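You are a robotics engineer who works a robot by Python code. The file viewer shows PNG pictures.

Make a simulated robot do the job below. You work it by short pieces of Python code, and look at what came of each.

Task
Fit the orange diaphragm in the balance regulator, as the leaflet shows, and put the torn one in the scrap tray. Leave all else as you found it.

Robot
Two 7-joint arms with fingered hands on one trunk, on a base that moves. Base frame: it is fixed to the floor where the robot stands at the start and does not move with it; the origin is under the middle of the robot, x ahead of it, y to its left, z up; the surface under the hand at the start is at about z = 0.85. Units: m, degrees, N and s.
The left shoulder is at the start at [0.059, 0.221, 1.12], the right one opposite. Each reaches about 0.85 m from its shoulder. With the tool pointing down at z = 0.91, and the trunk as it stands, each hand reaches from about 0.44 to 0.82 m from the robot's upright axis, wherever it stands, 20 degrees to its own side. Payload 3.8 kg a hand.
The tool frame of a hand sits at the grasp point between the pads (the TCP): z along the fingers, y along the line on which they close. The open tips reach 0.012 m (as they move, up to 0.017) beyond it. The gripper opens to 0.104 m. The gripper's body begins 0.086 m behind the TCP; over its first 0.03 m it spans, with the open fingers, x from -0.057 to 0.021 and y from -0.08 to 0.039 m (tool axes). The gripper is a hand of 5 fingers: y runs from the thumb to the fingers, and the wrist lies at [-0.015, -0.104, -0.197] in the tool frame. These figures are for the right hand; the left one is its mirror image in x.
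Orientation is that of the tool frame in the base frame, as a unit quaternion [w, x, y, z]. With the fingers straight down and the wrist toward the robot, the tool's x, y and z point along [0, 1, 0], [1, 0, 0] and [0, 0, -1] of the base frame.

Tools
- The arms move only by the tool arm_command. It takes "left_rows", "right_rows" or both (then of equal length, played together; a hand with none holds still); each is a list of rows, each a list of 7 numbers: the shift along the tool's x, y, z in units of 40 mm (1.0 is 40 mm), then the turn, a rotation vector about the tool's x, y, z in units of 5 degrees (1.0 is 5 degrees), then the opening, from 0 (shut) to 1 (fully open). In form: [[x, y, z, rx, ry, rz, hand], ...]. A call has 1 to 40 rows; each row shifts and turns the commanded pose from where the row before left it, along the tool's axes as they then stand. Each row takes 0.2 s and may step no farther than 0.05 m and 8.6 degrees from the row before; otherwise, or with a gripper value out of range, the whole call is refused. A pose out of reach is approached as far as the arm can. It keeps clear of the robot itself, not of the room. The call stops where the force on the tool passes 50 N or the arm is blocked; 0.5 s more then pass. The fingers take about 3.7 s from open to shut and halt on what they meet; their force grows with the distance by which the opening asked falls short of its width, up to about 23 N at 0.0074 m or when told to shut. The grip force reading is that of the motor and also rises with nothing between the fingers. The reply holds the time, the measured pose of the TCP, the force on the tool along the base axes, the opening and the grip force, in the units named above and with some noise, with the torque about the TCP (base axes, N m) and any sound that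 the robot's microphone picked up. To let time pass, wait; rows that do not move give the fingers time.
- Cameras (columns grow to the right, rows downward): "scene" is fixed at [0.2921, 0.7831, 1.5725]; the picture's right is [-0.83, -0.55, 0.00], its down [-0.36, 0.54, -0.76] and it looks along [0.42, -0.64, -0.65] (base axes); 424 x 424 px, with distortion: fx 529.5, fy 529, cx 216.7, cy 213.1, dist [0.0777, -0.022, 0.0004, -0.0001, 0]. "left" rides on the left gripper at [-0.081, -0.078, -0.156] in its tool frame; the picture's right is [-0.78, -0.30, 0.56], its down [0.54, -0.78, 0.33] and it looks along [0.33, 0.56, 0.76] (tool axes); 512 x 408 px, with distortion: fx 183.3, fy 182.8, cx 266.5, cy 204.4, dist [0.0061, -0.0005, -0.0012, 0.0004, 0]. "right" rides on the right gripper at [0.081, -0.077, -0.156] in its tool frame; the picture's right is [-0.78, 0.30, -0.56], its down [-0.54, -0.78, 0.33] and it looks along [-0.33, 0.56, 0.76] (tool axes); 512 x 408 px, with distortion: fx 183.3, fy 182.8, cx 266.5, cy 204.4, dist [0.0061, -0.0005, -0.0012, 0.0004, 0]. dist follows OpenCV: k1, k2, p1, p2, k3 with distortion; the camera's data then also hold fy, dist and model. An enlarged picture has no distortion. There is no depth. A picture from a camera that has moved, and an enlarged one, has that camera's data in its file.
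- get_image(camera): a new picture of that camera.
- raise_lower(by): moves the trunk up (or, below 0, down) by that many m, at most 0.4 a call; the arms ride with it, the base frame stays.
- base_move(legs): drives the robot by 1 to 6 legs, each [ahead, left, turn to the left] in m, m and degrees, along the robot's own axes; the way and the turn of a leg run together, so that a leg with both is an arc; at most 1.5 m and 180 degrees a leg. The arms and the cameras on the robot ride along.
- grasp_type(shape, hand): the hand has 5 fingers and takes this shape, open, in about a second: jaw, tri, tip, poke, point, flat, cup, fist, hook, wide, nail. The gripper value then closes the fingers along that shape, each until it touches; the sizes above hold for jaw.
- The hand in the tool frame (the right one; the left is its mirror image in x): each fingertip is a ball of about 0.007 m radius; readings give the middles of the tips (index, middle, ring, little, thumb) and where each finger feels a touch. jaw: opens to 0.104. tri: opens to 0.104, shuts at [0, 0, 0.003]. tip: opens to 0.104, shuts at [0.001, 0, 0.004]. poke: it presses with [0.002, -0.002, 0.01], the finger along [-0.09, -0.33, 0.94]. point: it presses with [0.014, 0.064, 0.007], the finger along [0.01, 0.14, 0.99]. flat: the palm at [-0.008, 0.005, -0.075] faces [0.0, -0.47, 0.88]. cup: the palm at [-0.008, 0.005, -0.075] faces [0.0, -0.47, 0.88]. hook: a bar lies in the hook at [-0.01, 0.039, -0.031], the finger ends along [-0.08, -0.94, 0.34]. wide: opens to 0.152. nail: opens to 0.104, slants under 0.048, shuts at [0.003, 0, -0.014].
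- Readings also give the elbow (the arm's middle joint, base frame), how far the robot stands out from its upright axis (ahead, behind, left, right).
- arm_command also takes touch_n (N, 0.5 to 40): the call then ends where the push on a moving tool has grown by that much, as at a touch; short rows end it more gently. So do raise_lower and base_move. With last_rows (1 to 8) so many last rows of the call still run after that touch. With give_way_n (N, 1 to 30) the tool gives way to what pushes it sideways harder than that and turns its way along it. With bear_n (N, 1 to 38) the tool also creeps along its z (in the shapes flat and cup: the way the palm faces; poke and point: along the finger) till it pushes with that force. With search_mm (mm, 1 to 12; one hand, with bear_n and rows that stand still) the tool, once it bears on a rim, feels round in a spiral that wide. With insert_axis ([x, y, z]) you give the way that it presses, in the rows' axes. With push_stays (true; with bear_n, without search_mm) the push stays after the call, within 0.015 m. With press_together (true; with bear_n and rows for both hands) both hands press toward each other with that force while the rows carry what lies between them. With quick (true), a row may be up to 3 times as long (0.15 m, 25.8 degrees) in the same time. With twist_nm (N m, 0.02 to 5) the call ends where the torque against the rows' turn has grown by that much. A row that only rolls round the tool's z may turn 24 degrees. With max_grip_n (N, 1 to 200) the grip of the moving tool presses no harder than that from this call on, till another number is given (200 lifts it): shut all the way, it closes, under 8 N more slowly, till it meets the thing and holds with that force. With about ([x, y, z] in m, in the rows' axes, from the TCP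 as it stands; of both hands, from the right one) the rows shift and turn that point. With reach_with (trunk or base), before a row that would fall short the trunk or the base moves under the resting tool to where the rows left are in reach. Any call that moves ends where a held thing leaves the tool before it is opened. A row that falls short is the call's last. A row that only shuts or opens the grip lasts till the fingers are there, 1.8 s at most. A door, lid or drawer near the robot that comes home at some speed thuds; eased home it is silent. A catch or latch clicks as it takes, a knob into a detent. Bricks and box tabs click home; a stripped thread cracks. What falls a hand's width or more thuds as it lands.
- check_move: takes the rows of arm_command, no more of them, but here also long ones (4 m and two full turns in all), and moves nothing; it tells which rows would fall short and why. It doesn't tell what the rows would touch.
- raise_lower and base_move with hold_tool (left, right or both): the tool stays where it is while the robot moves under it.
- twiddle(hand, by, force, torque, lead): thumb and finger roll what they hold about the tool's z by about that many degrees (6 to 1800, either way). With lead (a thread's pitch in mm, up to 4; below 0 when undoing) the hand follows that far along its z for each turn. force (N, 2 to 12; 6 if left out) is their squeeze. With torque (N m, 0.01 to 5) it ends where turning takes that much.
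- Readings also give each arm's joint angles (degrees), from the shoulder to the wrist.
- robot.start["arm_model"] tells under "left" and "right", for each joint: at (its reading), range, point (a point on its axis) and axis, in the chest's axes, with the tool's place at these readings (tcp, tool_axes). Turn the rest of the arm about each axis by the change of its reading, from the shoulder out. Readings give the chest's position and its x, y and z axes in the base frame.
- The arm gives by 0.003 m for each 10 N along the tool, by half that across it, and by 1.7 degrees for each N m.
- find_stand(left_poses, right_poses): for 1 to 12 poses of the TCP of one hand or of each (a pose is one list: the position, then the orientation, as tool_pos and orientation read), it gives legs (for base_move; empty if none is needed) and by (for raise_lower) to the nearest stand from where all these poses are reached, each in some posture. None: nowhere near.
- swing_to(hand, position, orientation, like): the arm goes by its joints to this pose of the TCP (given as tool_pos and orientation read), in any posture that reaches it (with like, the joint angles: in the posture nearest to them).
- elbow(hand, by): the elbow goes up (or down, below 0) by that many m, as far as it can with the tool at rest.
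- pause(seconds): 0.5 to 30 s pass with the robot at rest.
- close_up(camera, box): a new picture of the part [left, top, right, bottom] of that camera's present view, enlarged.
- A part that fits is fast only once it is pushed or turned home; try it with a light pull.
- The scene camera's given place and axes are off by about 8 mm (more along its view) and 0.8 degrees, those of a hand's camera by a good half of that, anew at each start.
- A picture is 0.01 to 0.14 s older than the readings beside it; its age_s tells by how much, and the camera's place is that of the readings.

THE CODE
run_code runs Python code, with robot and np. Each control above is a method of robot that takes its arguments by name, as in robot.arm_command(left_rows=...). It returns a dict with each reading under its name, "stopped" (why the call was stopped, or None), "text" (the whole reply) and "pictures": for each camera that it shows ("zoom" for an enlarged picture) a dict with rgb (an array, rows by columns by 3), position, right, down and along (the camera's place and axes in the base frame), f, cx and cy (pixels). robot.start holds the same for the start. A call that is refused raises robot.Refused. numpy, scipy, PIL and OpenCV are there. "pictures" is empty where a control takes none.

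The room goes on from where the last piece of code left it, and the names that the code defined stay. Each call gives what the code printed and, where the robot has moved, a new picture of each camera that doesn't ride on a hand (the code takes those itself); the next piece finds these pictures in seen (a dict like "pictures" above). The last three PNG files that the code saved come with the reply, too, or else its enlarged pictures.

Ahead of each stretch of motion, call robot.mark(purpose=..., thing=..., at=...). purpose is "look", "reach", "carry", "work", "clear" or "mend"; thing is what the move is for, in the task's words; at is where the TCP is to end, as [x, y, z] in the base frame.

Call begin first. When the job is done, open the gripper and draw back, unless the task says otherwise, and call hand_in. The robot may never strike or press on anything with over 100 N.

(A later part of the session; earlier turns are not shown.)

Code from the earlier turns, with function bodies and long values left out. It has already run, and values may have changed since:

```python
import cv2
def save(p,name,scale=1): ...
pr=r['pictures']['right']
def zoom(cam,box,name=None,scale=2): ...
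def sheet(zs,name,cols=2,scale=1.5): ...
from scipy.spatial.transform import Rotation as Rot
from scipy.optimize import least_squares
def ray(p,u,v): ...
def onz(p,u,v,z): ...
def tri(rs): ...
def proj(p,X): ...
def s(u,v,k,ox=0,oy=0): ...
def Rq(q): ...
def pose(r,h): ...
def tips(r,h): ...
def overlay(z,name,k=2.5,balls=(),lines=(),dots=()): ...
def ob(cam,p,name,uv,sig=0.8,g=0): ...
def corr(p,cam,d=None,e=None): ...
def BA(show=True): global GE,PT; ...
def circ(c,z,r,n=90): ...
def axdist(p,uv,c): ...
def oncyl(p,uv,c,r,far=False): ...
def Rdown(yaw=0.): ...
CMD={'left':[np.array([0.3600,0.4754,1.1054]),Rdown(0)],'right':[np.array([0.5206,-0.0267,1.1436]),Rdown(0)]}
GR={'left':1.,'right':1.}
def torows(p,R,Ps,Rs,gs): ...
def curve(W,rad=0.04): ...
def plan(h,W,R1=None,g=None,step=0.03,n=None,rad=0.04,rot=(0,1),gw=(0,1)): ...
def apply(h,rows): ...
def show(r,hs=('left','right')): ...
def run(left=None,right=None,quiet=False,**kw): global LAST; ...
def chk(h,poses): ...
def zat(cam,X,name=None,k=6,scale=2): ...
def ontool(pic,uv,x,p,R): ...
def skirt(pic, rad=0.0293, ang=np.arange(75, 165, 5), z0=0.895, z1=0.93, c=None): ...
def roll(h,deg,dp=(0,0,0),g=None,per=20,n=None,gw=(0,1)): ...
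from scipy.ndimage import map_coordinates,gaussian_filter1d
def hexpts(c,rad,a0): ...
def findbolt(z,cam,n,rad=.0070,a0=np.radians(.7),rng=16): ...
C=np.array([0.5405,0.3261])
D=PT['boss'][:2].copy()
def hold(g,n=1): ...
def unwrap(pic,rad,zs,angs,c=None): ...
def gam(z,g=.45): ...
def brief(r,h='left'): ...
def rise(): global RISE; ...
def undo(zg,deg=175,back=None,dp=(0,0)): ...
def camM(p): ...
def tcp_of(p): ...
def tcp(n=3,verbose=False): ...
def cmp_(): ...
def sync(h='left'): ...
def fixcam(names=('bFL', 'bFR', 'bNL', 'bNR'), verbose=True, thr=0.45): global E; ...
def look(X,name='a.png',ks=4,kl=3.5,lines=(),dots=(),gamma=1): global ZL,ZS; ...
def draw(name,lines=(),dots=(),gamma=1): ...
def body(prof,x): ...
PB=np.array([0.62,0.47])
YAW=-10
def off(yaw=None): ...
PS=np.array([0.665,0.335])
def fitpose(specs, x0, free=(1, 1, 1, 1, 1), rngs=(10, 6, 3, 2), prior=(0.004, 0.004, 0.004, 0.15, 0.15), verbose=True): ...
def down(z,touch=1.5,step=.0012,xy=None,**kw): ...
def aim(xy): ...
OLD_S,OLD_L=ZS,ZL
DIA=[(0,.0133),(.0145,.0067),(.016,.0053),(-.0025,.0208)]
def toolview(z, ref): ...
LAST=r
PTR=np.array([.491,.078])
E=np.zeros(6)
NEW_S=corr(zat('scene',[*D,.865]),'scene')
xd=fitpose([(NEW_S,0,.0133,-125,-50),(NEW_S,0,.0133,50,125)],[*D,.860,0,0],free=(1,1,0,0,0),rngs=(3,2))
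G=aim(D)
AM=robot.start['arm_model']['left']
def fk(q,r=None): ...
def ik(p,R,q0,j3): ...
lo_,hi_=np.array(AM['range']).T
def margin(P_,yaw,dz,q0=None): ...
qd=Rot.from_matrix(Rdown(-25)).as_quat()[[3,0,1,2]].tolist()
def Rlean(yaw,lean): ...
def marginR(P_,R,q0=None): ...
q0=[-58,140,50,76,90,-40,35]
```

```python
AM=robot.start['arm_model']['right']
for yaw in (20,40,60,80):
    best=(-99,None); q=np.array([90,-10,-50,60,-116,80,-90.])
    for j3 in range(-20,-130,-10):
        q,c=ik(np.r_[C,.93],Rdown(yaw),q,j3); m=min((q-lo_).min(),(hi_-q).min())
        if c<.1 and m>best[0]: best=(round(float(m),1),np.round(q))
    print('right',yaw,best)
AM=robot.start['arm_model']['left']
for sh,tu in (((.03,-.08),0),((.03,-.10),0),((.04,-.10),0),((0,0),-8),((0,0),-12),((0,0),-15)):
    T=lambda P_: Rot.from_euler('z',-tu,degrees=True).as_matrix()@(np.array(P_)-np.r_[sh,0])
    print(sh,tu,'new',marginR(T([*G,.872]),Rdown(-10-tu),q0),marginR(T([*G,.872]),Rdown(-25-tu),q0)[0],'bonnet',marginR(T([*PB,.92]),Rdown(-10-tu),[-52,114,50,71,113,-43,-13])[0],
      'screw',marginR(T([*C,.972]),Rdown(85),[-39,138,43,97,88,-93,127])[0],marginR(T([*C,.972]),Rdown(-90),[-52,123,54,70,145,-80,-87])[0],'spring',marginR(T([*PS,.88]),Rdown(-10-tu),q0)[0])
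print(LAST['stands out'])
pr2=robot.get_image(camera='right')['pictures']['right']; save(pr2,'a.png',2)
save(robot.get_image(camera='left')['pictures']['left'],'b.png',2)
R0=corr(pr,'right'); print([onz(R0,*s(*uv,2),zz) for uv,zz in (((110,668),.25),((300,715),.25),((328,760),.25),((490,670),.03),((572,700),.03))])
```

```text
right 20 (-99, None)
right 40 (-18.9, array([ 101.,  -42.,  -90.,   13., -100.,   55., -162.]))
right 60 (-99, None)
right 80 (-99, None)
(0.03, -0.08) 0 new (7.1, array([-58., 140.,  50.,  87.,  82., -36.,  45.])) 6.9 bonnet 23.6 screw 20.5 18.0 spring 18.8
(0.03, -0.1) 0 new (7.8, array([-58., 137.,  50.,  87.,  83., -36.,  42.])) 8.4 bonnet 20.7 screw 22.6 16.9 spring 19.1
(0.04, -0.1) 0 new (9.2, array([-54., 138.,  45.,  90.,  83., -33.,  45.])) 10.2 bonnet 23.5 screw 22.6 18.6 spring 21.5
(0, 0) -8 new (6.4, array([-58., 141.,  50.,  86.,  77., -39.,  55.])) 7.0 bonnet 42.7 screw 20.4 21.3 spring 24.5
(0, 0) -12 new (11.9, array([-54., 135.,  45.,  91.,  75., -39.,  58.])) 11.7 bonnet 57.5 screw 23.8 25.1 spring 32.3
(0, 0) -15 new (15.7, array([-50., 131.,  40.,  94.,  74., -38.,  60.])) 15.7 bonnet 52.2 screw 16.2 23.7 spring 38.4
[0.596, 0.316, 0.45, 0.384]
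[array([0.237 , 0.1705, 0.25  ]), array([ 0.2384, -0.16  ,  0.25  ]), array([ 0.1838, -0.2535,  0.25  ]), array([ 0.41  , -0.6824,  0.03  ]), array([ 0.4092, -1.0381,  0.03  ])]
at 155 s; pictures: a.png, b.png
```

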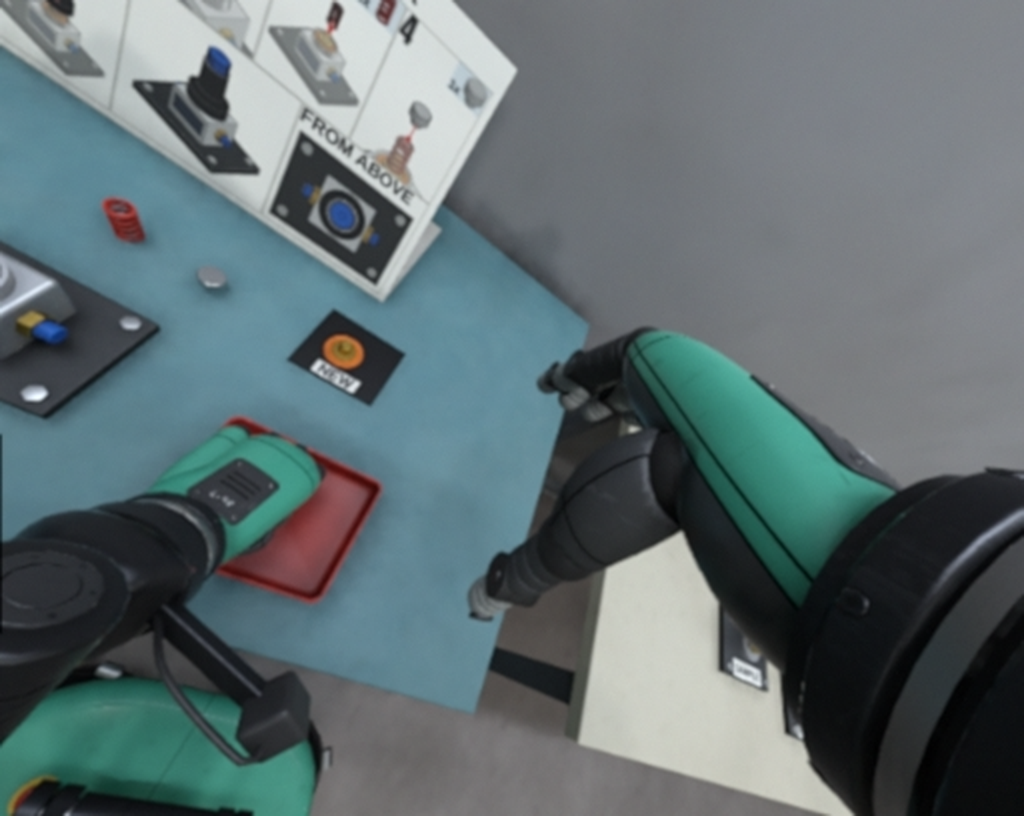

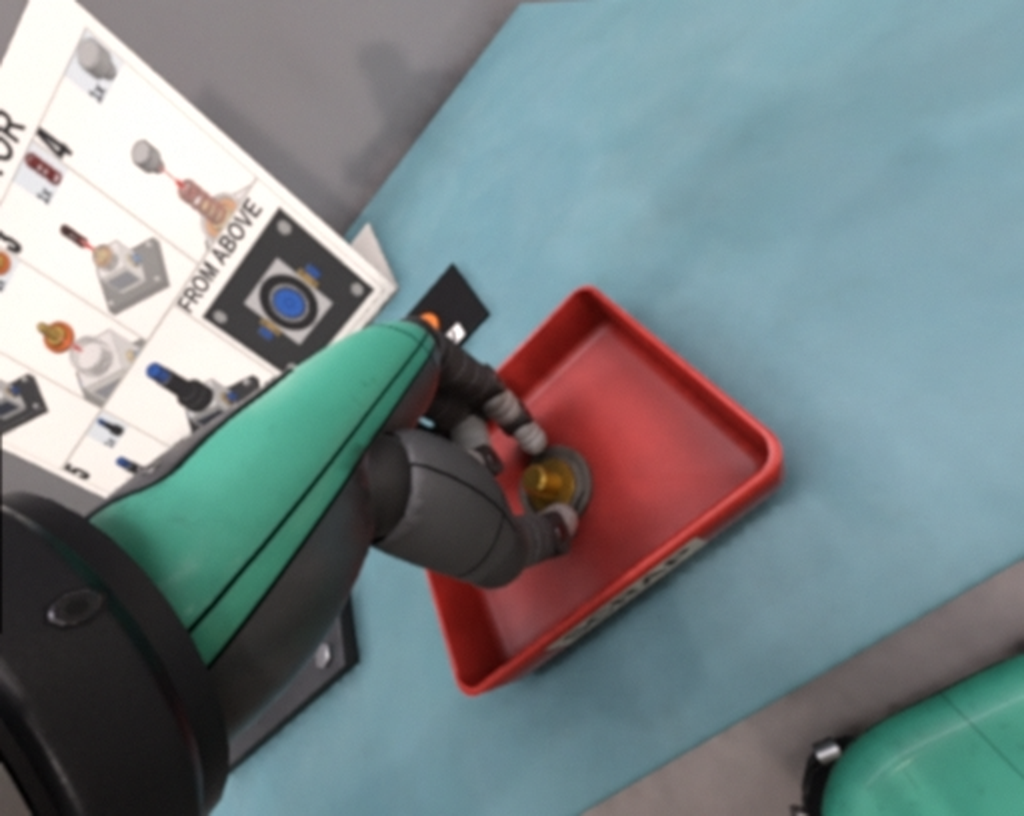

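```python
rows=plan('left',[[*PTR,.925],[.635,.108,.925]],step=.03,rad=[.03])
t=robot.check_move(left_rows=rows)['text']; print(t); assert 'every row' in t
robot.mark(purpose='reach',thing='orange diaphragm',at=[float(D[0]),float(D[1]),0.873])
r=run(left=rows,quiet=True); brief(r); assert not r['stopped']
r=robot.base_move(legs=[[0,0,-11]],hold_tool='left'); LAST=r; print(r['text'])
p,R=tcp(1); print(p,np.degrees(Rot.from_matrix(Rdown(YAW).T@R).as_rotvec()))
```

```text
every row is in reach
left fingertips at the last pose, as now bent (base frame): [[0.656, 0.104, 0.923], [0.631, 0.116, 0.974], [0.631, 0.132, 0.982], [0.632, 0.145, 0.989], [0.612, 0.112, 0.923]]
t 157.2 None pos [0.6336, 0.1074, 0.9267] F [0.0, -0.1, -0.1] T [-0.05, 0.0, -0.01] w 0.0273 gf 0.0 {}
time: 159.3
left_tool_pos: [0.634, 0.1091, 0.926]
left_orientation: [0.0, 0.767, 0.642, 0.004]
left_contact_force: [-0.1, 0.6, 0.0]
left_torque: [0.02, 0.04, 0.01]
left_grip_width: 0.0273
left_grasp_force: 0.0
left_shape: tip
left_fingertips: [[-0.0001, 0.0212, 0.0034], [0.0084, -0.0042, -0.0472], [0.0236, -0.0073, -0.0566], [0.0363, -0.0078, -0.0623], [0.0006, -0.0219, 0.0026]]
left_joint angles: [-50.0, 128.8, 52.8, 102.1, 72.8, -50.4, 59.4]
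left_elbow: [0.32, 0.3805, 1.2039]
right_tool_pos: [0.5049, -0.1241, 1.1432]
right_orientation: [-0.001, 0.771, 0.637, -0.001]
right_contact_force: [0.3, -1.1, -0.6]
right_torque: [0.01, 0.02, 0.0]
right_grip_width: 0.1038
right_grasp_force: 0.0
right_shape: jaw
right_fingertips: [[0.0058, 0.0577, 0.0023], [-0.0108, 0.0591, 0.0038], [-0.0286, 0.0586, 0.0001], [-0.0427, 0.0563, -0.0186], [0.0002, -0.0587, 0.0023]]
right_joint angles: [107.2, 22.8, -60.9, 97.0, -116.3, 107.9, -117.1]
right_elbow: [0.2695, -0.3684, 1.167]
trunk travel left (down, up): [-0.2, 0.256]
robot x, y, heading: [-0.0003, 0.0006, -11.0]
stands out: [0.648, 0.337, 0.513, 0.384]
chest position: [0.0192, -0.0031, 1.127]
chest axes: [[0.9673, -0.1864, -0.1723], [0.1892, 0.9819, -0.0002], [0.1692, -0.0324, 0.985]]
[0.6348 0.1104 0.9254] [-0.4899  0.2215  0.0584]
at 159 s; pictures: scene
```

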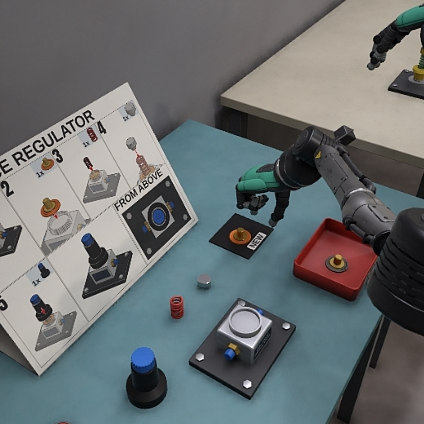

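```python
def fixmat(name=None,sig=.002):
    global E
    z=zat('left',np.mean([PT['m%d'%i] for i in (1,2,3,4)],0),k=2.2); q0=corr(z,'left')
    g=np.log(cv2.GaussianBlur(z['rgb'].astype(np.float32),(0,0),.8)+12); m=[PT['m%d'%i] for i in (1,2,3,4)]; cen=np.mean(m,0); X=[];Tn=[]
    for i in range(4):
        a,b=m[i],m[(i+1)%4]; nrm=(a+b)/2-cen; near=nrm@(q0['position']-a)>0
        for t in np.linspace(.05,.95,25): X.append(a+(b-a)*t-[0,0,.003*near]); Tn.append((nrm/np.linalg.norm(nrm),(b-a)/np.linalg.norm(b-a)))
    X=np.array(X); Nn=np.array([t[0] for t in Tn]); Tt=np.array([t[1] for t in Tn]); e=np.zeros(6)
    for rg in (10,4,2):
        q=corr(z,'left',None,e); u=proj(q,X); t=proj(q,X+Tt*.001)-u; n=np.stack([t[:,1],-t[:,0]],1); n/=np.linalg.norm(n,axis=1)[:,None]; n*=np.sign(((proj(q,X+Nn*.001)-u)*n).sum(1))[:,None]
        d=np.arange(-rg-1,rg+1.01,.25); U=u[:,None]+d[None,:,None]*n[:,None]
        bl=cv2.GaussianBlur(z['rgb'].astype(np.float32),(0,0),.8); v=map_coordinates(bl[...,1],[U[...,1],U[...,0]],order=1,mode='nearest'); gr=v[:,8:]-v[:,:-8]; i=gr.argmax(1); tg=u+d[4:-4][i][:,None]*n
        o=tg+4*n; ins=tg-4*n; sm=lambda k,o:map_coordinates(bl[...,k],[o[:,1],o[:,0]],order=1,mode='constant')
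        ok=(sm(2,o)>1.15*sm(0,o))&(sm(1,ins)<.6*sm(1,o))&(gr.max(1)>12)
        f=lambda e:np.r_[((proj(corr(z,'left',None,e),X)-tg)*n).sum(1)[ok]/.7,e/np.r_[[sig]*3,[.0015]*3]]
        so=least_squares(f,e,x_scale=.001,loss='soft_l1'); e=so.x
    E=e; p,R=tcp_of(z); Rw=Rot.from_rotvec(E[3:]).as_matrix(); p=q0['position']+E[:3]+Rw@(p-q0['position']); R=Rw@R
    print('n',ok.reshape(4,-1).sum(1),'cost %.1f'%so.cost,'E',E*1000,'tcp',p,'cmd',CMD['left'][0],'read',LAST['left_tool_pos'])
    if name: overlay(corr(z,'left',None,E),name,2,lines=[np.array(m+m[:1])]+body(DIA,xd))
    return p,R
TP,TRr=fixmat(); CMD['left'][0]=TP.copy()
G=aim(xd[:2])
rows=plan('left',[[*G,.92],[*G,.886]],step=.018,rad=[.025])+hold(.27,2)
t=robot.check_move(left_rows=rows+[[0,0,.4,0,0,0,.27]])['text']; print(t); assert 'every row' in t
r=run(left=rows,quiet=True); brief(r); print(r['left_joint angles'])
TP,TRr=fixmat('b.png')
look([*D,.87],'a.png',ks=6,kl=6,gamma=.8)
xd2=fitpose([(ZS,0,.0133,-125,-50),(NEW_S,0,.0133,50,125),(ZL,0,.0133,-30,130)],xd,free=(1,1,1,0,0),rngs=(6,3,2)); print('in tool',TRr.T@(xd2[:3]-TP))
draw('a.png',body(DIA,xd2),gamma=.8)
```

```text
n [25 19 14 18] cost 4.6 E [ 0.8957 -1.3145 -0.3197  0.3896  0.8666 -0.6669] tcp [0.6356 0.1091 0.925 ] cmd [0.635 0.108 0.925] read [0.634, 0.1091, 0.926]
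every row is in reach
left fingertips at the last pose, as now bent (base frame): [[0.698, 0.113, 0.867], [0.673, 0.126, 0.918], [0.673, 0.142, 0.927], [0.674, 0.154, 0.933], [0.654, 0.121, 0.868]]
t 161.0 None pos [0.6751, 0.1155, 0.8868] F [0.29, 0.33, -0.1] T [0.01, 0.03, -0.03] w 0.0273 gf 0.1 {}
[-56.7, 134.0, 51.8, 90.6, 74.6, -43.4, 55.5]
n [25 25  6 18] cost 2.9 E [ 2.1571  1.1872  0.2717  0.3407  0.5221 -0.5799] tcp [0.678  0.1174 0.8865] cmd [0.6776 0.1168 0.886 ] read [0.6751, 0.1155, 0.8868]
pos [0.6765 0.1173 0.8602] tilt deg [0. 0.] med res 0.34
in tool [-0.0005 -0.0016  0.0263]
at 161 s; pictures: scene, b.png, a.png
```

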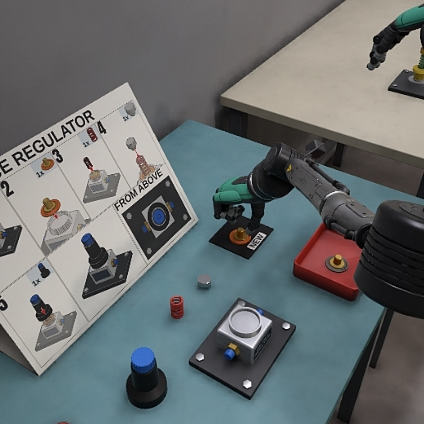

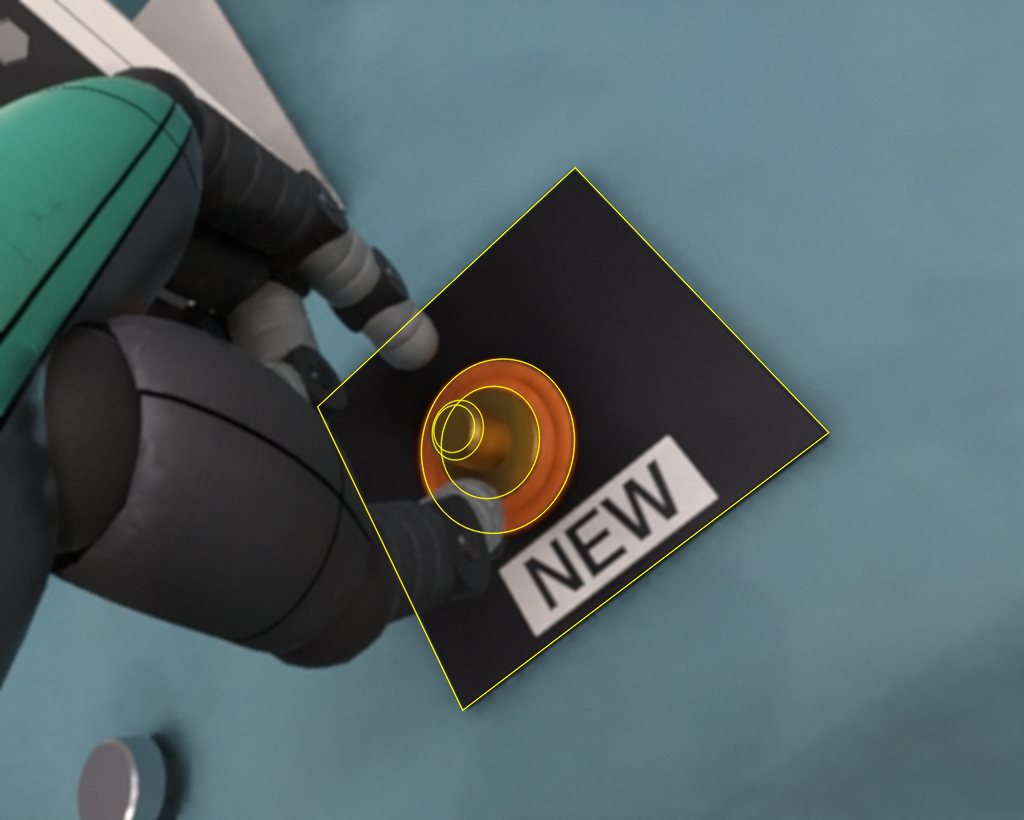

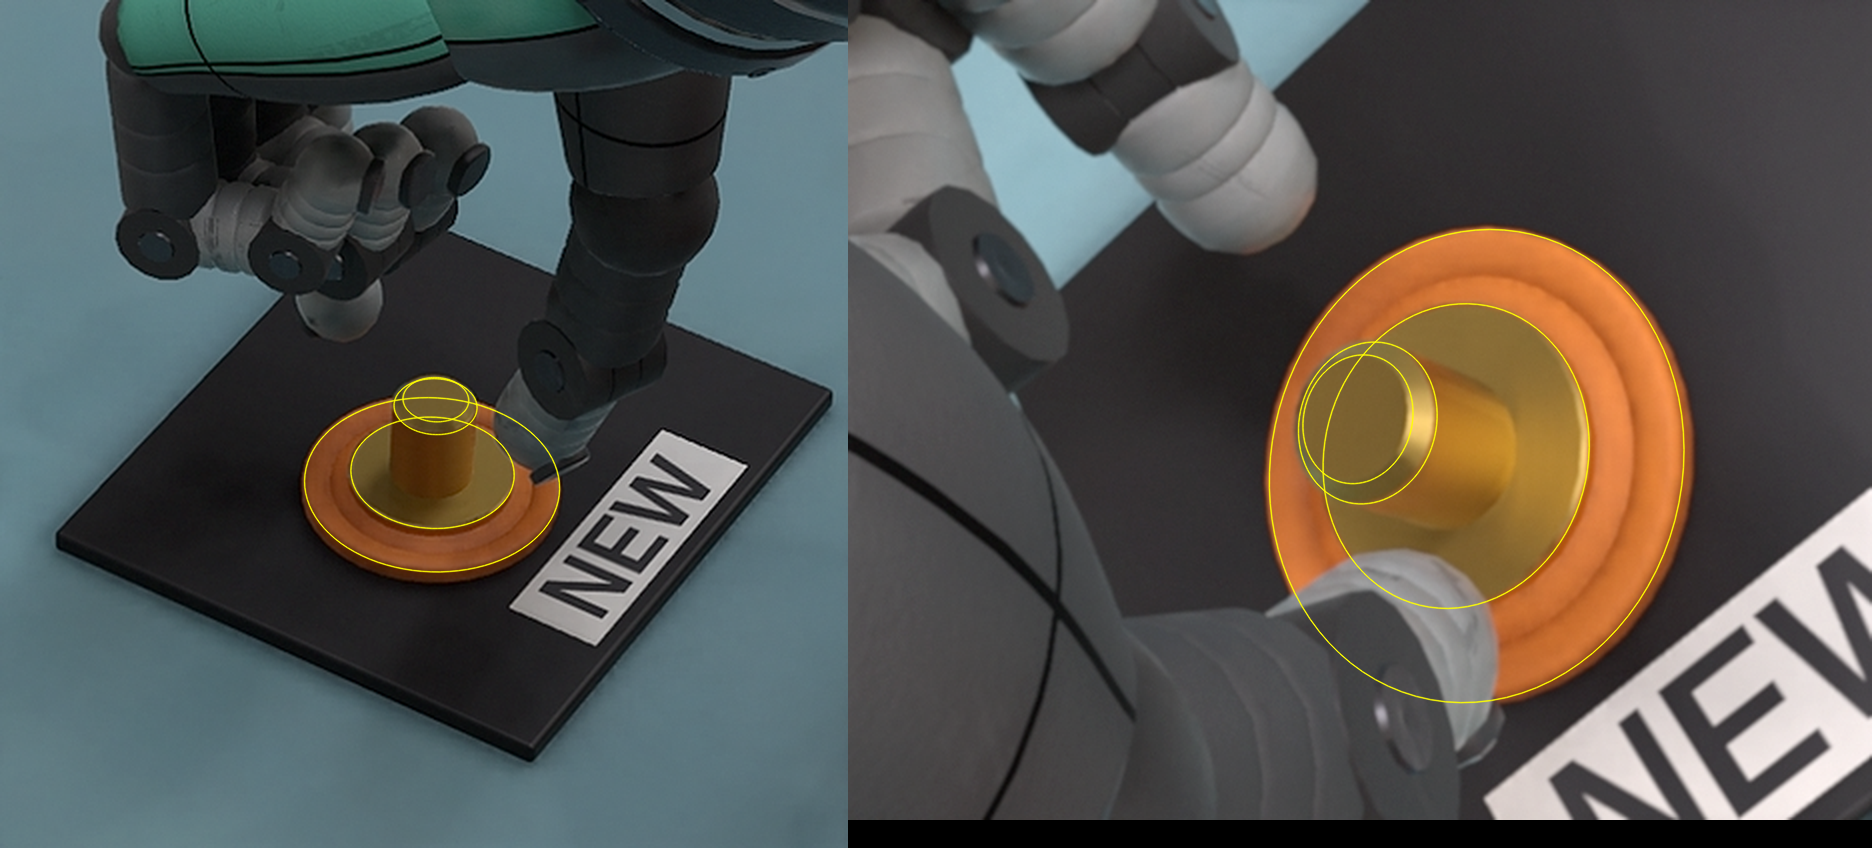

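```python
PIN=np.array([-0.0004,-0.001,0]); CMD['left'][0]=TP.copy(); G=aim(xd2[:2])
r=run(left=plan('left',[[*G,.8732]],g=.21,n=4),quiet=True); brief(r)
TP,TRr=fixmat(); err=np.r_[G,.8732]-TP; print('err',err)
rows=hold(0,1)
if np.abs(err).max()>.0008:
    CMD['left'][0]=TP.copy(); rows=plan('left',[[*G,.8732]],g=.18,n=2)+rows
r=run(left=rows,max_grip_n=6); TP,TRr=fixmat()
look([*D,.87],'a.png',ks=6,kl=6,gamma=.8)
xh=fitpose([(ZS,0,.0133,-125,-40),(ZL,0,.0133,-30,110)],xd2,free=(1,1,1,0,0),rngs=(6,3,2)); print('in tool',TRr.T@(xh[:3]-TP))
draw('a.png',body(DIA,xh),gamma=.8); PRE=ZL
```

```text
t 162.4 None pos [0.6764, 0.1164, 0.8734] F [0.7, -0.7, 0.0] T [-0.01, -0.06, -0.01] w 0.0226 gf 0.1 {}
n [25 25  6 17] cost 2.7 E [ 0.5619 -0.1908 -1.1283  0.117   0.4835 -0.5888] tcp [0.6781 0.1177 0.8723] cmd [0.6775 0.1175 0.8732] read [0.6764, 0.1164, 0.8734]
err [-0.0005 -0.0002  0.0009]
stopped: None
time: 164.1
left_tool_pos: [0.6743, 0.1174, 0.8737]
left_orientation: [-0.001, 0.767, 0.642, 0.003]
left_contact_force: [-0.5, -0.3, 0.6]
left_torque: [0.03, -0.03, -0.03]
left_grip_width: 0.0097
left_grasp_force: 5.7
left_shape: tip
left_fingertips: [[-0.0018, 0.0101, 0.0039], [0.009, -0.0031, -0.0528], [0.0239, -0.0072, -0.0611], [0.0345, -0.0081, -0.0673], [0.0002, -0.0137, 0.0028]]
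left_touch: [[-0.0011, 0.0062, 0.0038], -, -, -, [-0.0002, -0.0083, 0.0027]]
left_joint angles: [-57.8, 134.2, 51.1, 90.5, 73.0, -42.1, 56.9]
left joints allow a turn about the tool's z of: [70.0, -50.0]
chest position: [0.0191, -0.0032, 1.1271]
cmd [array([0.6775, 0.1175, 0.8732])]
n [25 25  7 17] cost 4.5 E [ 1.3894 -0.5185 -0.9171  0.3266  0.7754 -0.6018] tcp [0.6769 0.118  0.873 ] cmd [0.6775 0.1175 0.8732] read [0.6743, 0.1174, 0.8737]
pos [0.6739 0.1175 0.8611] tilt deg [0. 0.] med res 0.21
in tool [-0.0011 -0.003   0.0119]
at 164 s; pictures: scene, a.png
```

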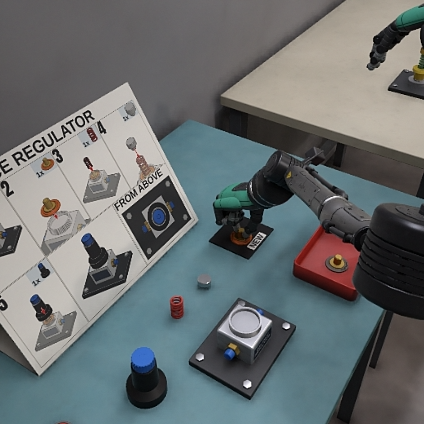

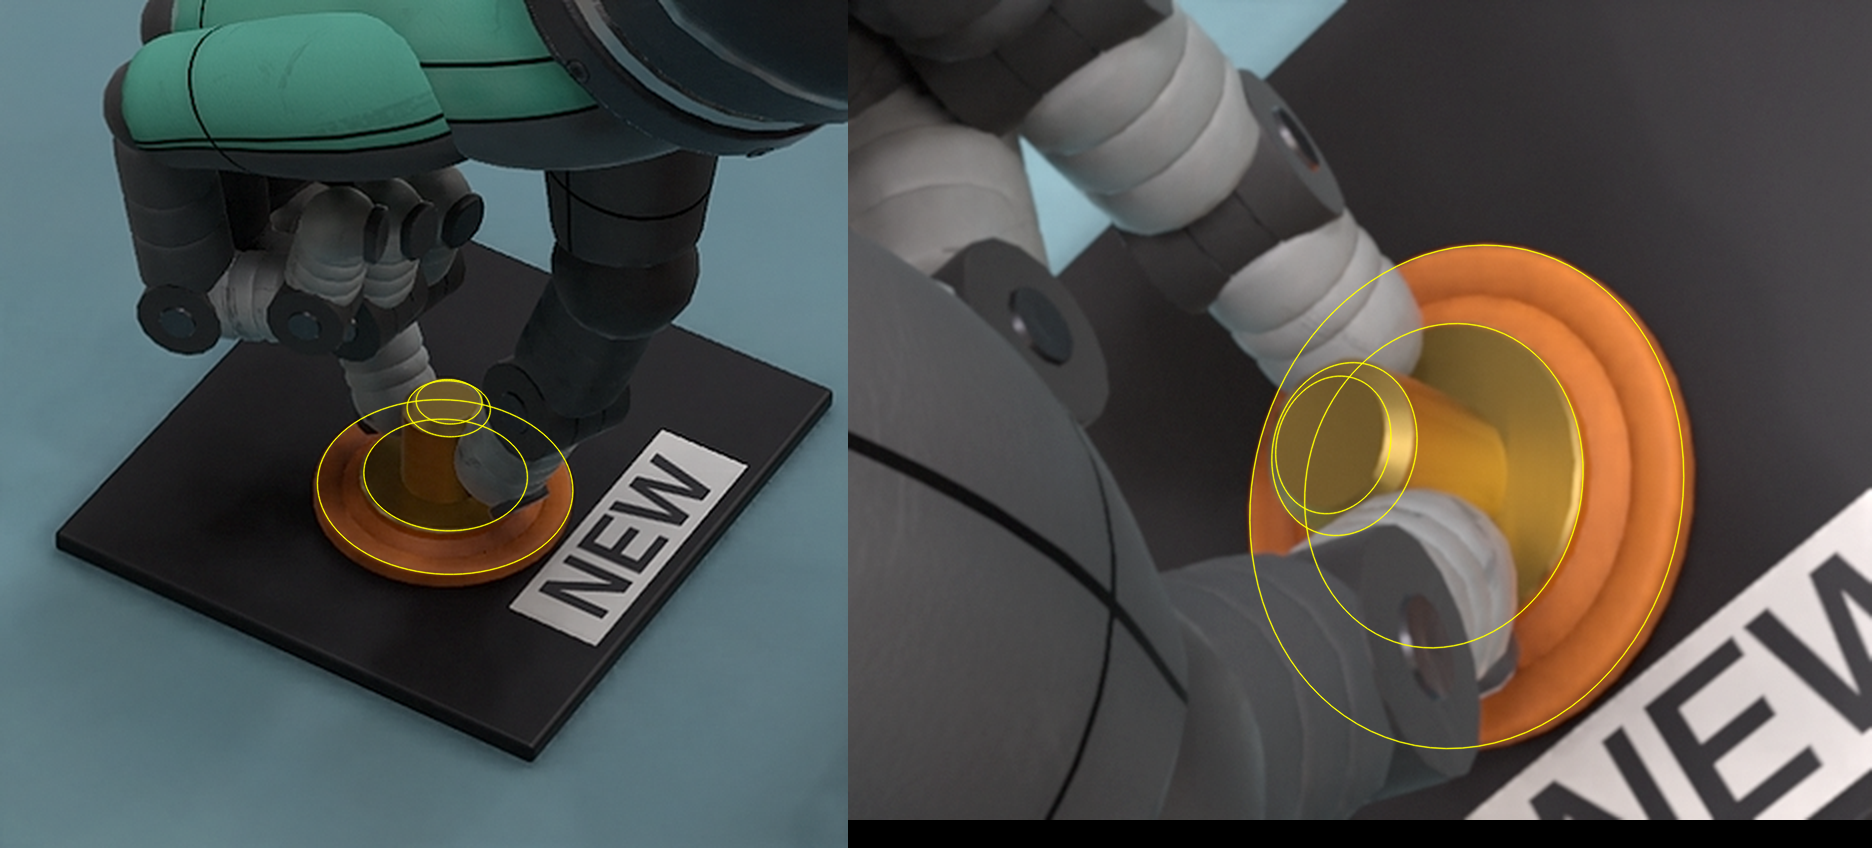

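```python
CMD['left'][0]=TP.copy(); PIN=np.array([-.0006,-.0026,0]); C=np.array([.5404,.3263]); G=aim(C)
robot.mark(purpose='carry',thing='orange diaphragm into the balance regulator',at=[float(G[0]),float(G[1]),0.930])
rows=plan('left',[[*TP[:2],.966],[*G,.966],[*G,.943]],step=.03,rad=[.06,.02])+hold(0,2)
t=robot.check_move(left_rows=rows)['text']; assert 'every row' in t,t
r=run(left=rows,quiet=True); brief(r); print(r['left_joint angles'])
TP,TRr=fixcam()
look([*C,.925],'a.png',ks=6,kl=6,gamma=.8)
def fitdia(x0,free=(1,1,1,1,1)): return fitpose([(ZS,0,.0133,-110,-20),(ZS,-.004,.021,-100,30),(ZL,0,.0133,-30,110),(ZL,-.004,.021,-40,120),(ZL,.016,.0053,-40,100),(ZS,.016,.0053,-180,180)],x0,free=free,rngs=(7,4,2))
xh=fitdia([*(TP+TRr@[-.0006,-.0026,.0128]),0,0]); print('in tool',TRr.T@(xh[:3]-TP))
draw('a.png',body(DIA,xh)+[circ(C,.9192,.025)],gamma=.8)
```

```text
t 167.9 None pos [0.5399, 0.3251, 0.9435] F [-0.02, 0.13, -0.68] T [-0.02, 0.03, -0.02] w 0.0092 gf 6.2 {}
[-34.5, 79.0, 52.6, 117.7, 73.2, -65.5, 21.6]
  bFL 0.08 [-15. -22.]
  bFR 0.6 [-3.25  1.  ]
  bNL 0.68 [-4.25  0.5 ]
  bNR 0.91 [-5.75  0.75]
n 3 cost 1.1 E [-0.382  -0.6472 -0.1487 -0.5595 -0.1685  0.1501] tcp [0.5421 0.3256 0.9444] cmd [0.5431 0.3264 0.943 ] read [0.5399, 0.3251, 0.9435]
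pos [0.54   0.3253 0.9308] tilt deg [-1.2152  1.0298] med res 0.46
in tool [-0.0007 -0.0021  0.0135]
at 168 s; pictures: scene, a.png
```

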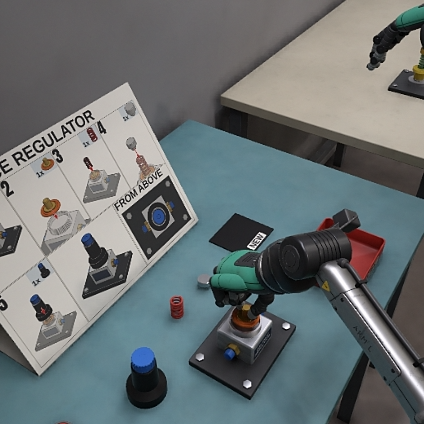

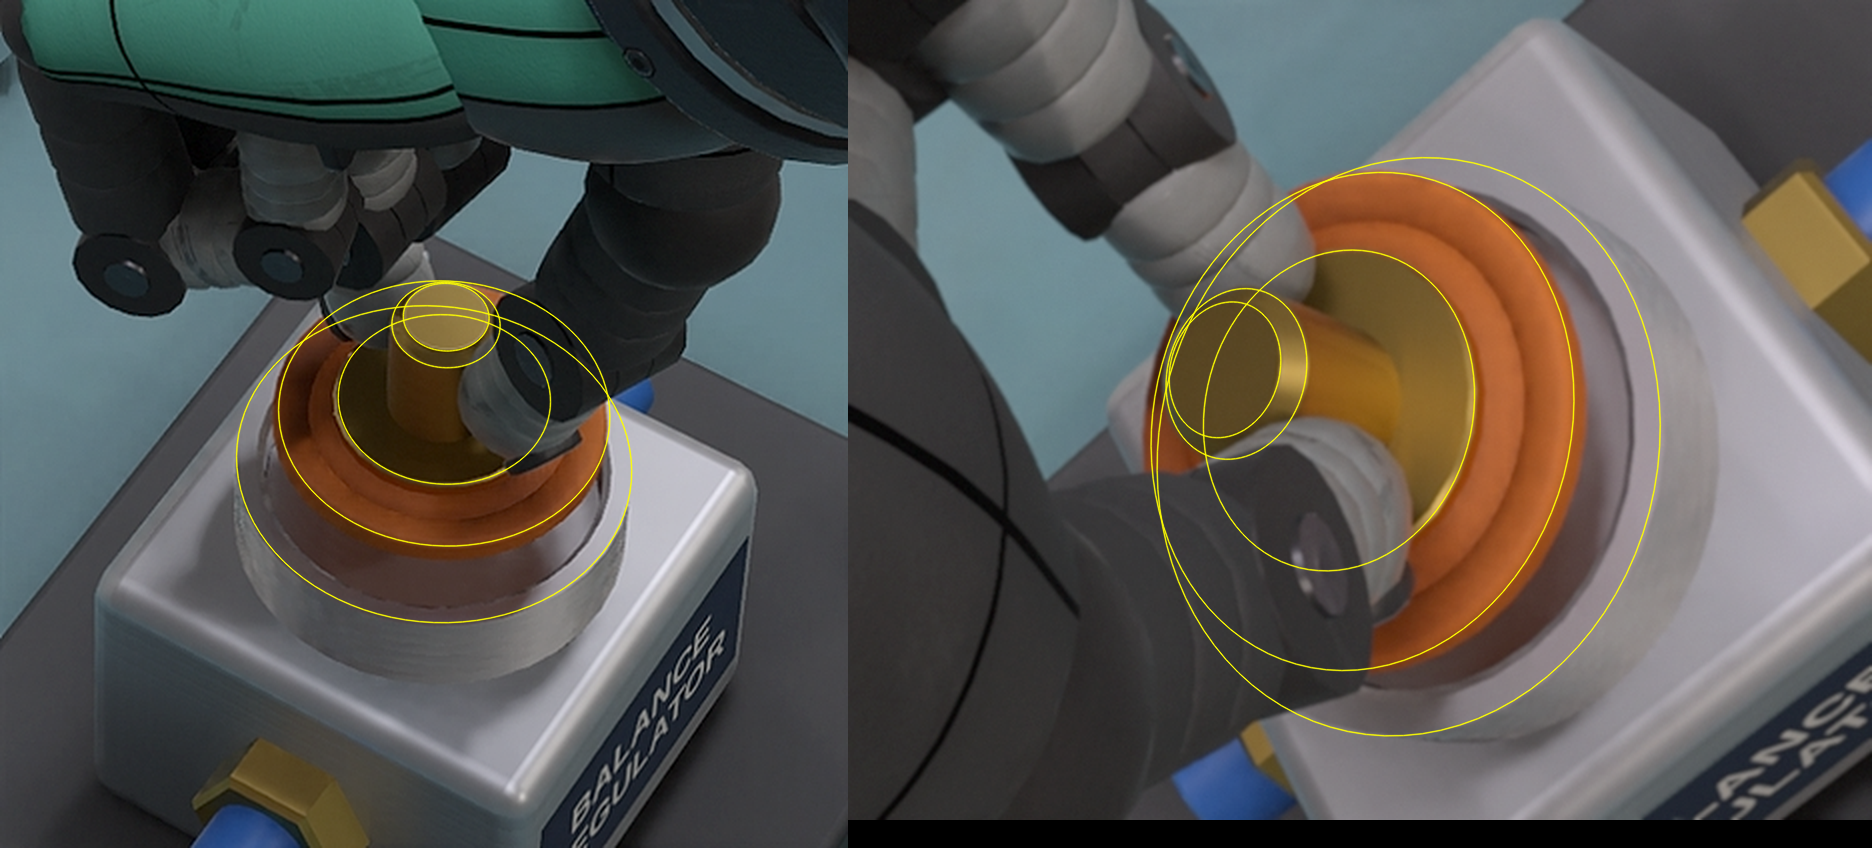

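```python
def insert(dxy,z1,z2,touch=2.,step=.0012,n1=3):
    p0=CMD['left'][0].copy(); R=CMD['left'][1]; xy=p0[:2]+dxy
    Ps=[np.r_[p0[:2]+np.array(dxy)*min(1,(i+1)/(n1-1)),p0[2]+(z1-p0[2])*(i+1)/n1] for i in range(n1)]
    n=int(np.ceil((z1-z2)/step)); Ps+=[np.r_[xy,z1+(z2-z1)*(i+1)/n] for i in range(n)]
    r=run(left=torows(p0,R,Ps,[R]*len(Ps),[GR['left']]*len(Ps)),touch_n=touch,quiet=True)
    if r['stopped']: CMD['left'][0][:2]=xy
    else: brief(r)
    print('rows',len(Ps)); return r
CMD['left'][0]=TP.copy()
r=insert(np.array([.5406,.3263])-xh[:2],.941,.9285)
TP,TRr=fixcam()
look([*C,.925],'a.png',ks=6,kl=6,gamma=.8)
xh=fitdia([*(TP+TRr@[-.0007,-.0021,.0133]),0,0]); print('in tool',TRr.T@(xh[:3]-TP))
draw('a.png',body(DIA[:1],xh),gamma=.8)
```

```text
stopped: stopped in row 14 (left hand): the force on the tool changed by as much as was asked; the commanded pose now lies on the row's line, as far along as the tool got
time: 171.3
left_tool_pos: [0.5411, 0.3268, 0.9311]
left_orientation: [0.0, 0.767, 0.642, 0.004]
left_contact_force: [0.2, 0.0, 0.6]
left_torque: [-0.03, 0.01, 0.0]
left_grip_width: 0.0082
left_grasp_force: 6.2
left_shape: tip
left_fingertips: [[-0.0018, 0.0101, 0.0039], [0.0091, -0.0011, -0.0589], [0.0251, -0.0041, -0.0661], [0.0363, -0.0061, -0.0716], [-0.0006, -0.0139, 0.0029]]
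left_touch: [[-0.001, 0.0051, 0.0032], -, -, -, [-0.0011, -0.0083, 0.0035]]
left_joint angles: [-35.0, 78.6, 51.2, 117.7, 72.1, -63.8, 21.6]
left joints allow a turn about the tool's z of: [180.0, -150.0]
chest position: [0.0188, -0.0031, 1.1274]
stopped in row 14 (left hand): the force on the tool changed by as much as was asked; the commanded pose now lies on the row's line, as far along as the tool got
cmd [array([0.5411, 0.3268, 0.9311])]
rows 14
  bFL 0.11 [ 11.75 -15.75]
  bFR 0.57 [-3.25 -0.75]
  bNL 0.65 [-3.75  0.5 ]
  bNR 0.9 [-4.75 -0.75]
n 3 cost 1.3 E [-0.317  -0.3944 -0.5749 -0.1191  0.0831 -0.5938] tcp [0.5425 0.3269 0.9321] cmd [0.5427 0.3266 0.9311] read [0.5411, 0.3268, 0.9311]
pos [0.54   0.3262 0.9189] tilt deg [-0.9914  1.1006] med res 0.41
in tool [-0.0012 -0.0025  0.0132]
at 171 s; pictures: scene, a.png
```

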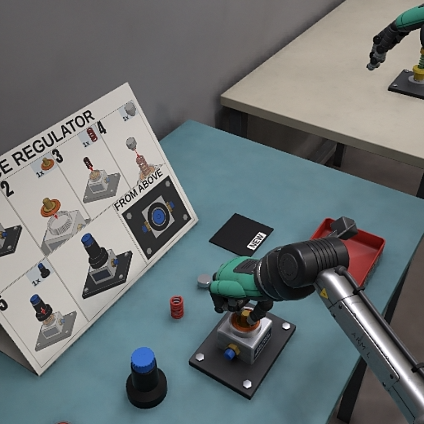

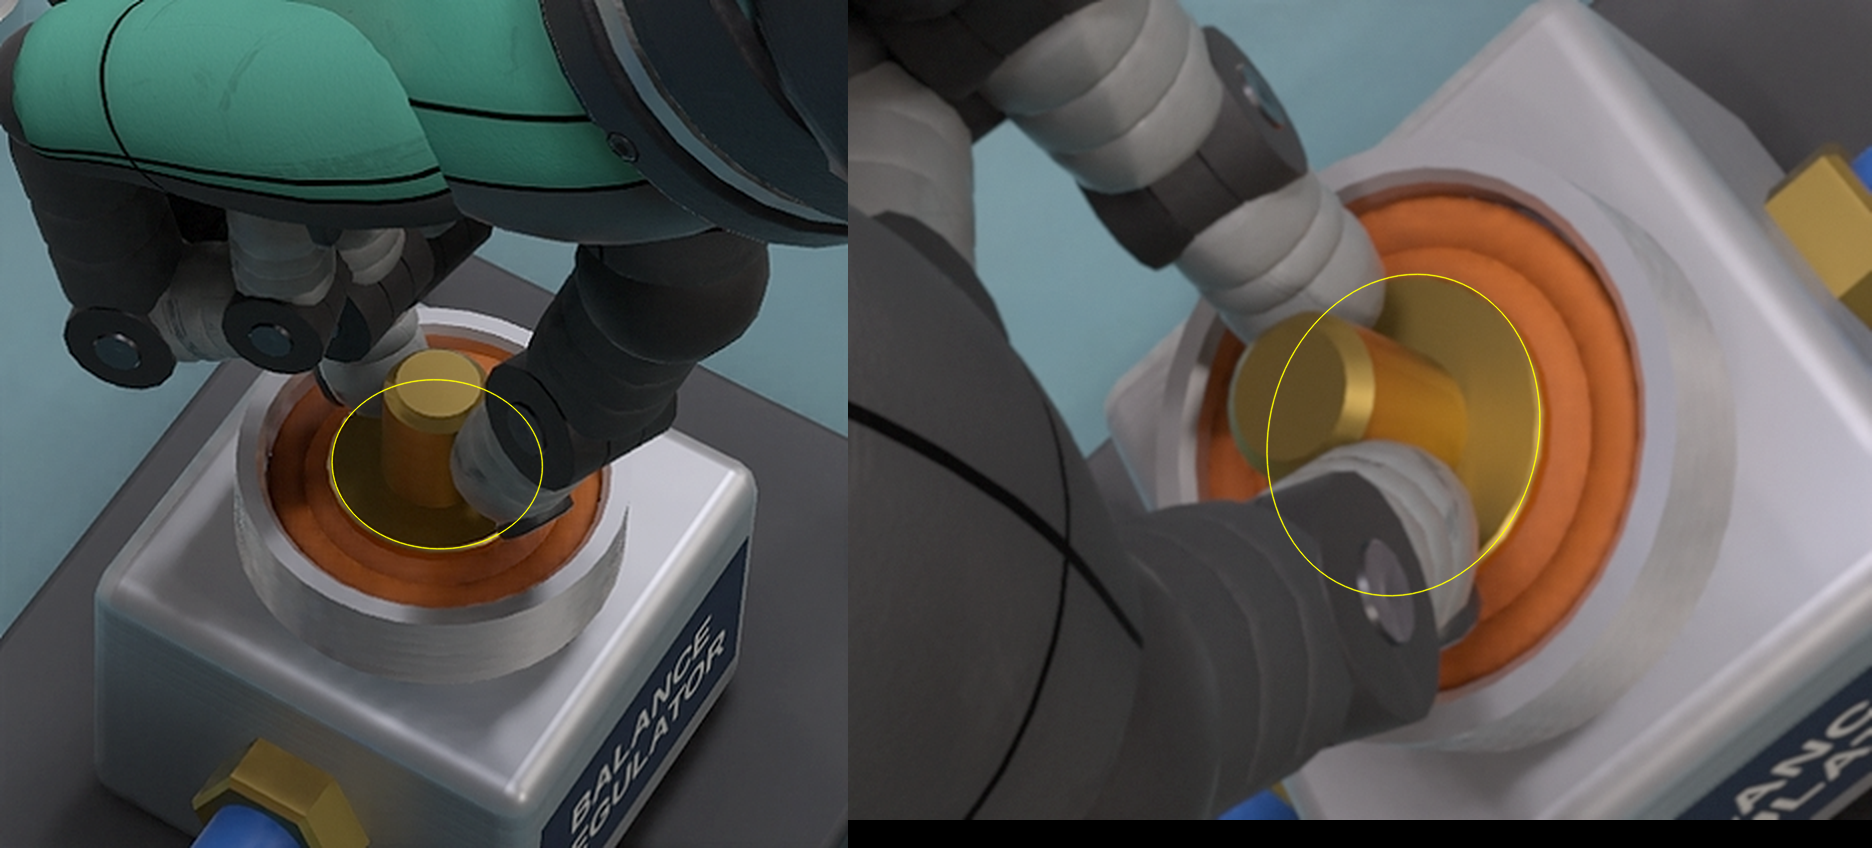

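```python
CMD['left'][0]=TP.copy()
robot.mark(purpose='work',thing='press the orange diaphragm home',at=[float(TP[0]),float(TP[1]),0.931])
r=run(left=plan('left',[TP-[0,0,.0012]],n=2)+hold(0,2),quiet=True); brief(r)
robot.mark(purpose='clear',thing='orange diaphragm',at=[float(TP[0]),float(TP[1]),0.931])
r=run(left=hold(.25),quiet=True); brief(r)
SP_S=corr(zat('scene',[*PS,.87]),'scene')
PS=np.array([.6657,.3347]); PIN=np.array([-.0004,-.0012,0]); G=aim(PS)
robot.mark(purpose='reach',thing='spring',at=[float(G[0]),float(G[1]),0.881])
rows=plan('left',[[*TP[:2],.972],[*G,.965],[*G,.8815]],g=.36,step=.028,rad=[.02,.05],gw=(.15,.5))+hold(.36,2)
t=robot.check_move(left_rows=rows)['text']; assert 'every row' in t,t
r=run(left=rows,quiet=True); brief(r)
TP,TRr=fixcam()
look([*PS,.875],'a.png',ks=6,kl=6,gamma=.8,lines=[circ(PS,.8875,.0108),circ(PS,.8525,.0108)])
z=corr(zat('scene',[*C,.95]),'scene'); sheet([OLD_S,z],'b.png',scale=2)
```

```text
t 172.2 None pos [0.5416, 0.3263, 0.9313] F [-0.49, 0.41, 1.8] T [0.02, -0.02, 0.01] w 0.0082 gf 5.8 {}
t 173.7 None pos [0.5416, 0.326, 0.9305] F [-0.11, -0.15, 1.08] T [0.0, -0.02, -0.03] w 0.0247 gf 0.0 {}
t 176.5 None pos [0.6657, 0.3345, 0.8836] F [0.07, 0.0, 0.03] T [0.03, 0.01, 0.04] w 0.0357 gf 0.0 {}
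  bFL 0.59 [-1.5  -5.25]
  bFR 0.84 [-0.25 -5.5 ]
n 2 cost 0.5 E [-0.402   0.3504 -0.3895  0.0431  0.1431  1.0189] tcp [0.6667 0.3343 0.8816] cmd [0.667  0.3349 0.8815] read [0.6657, 0.3345, 0.8836]
at 177 s; pictures: scene, a.png, b.png
```

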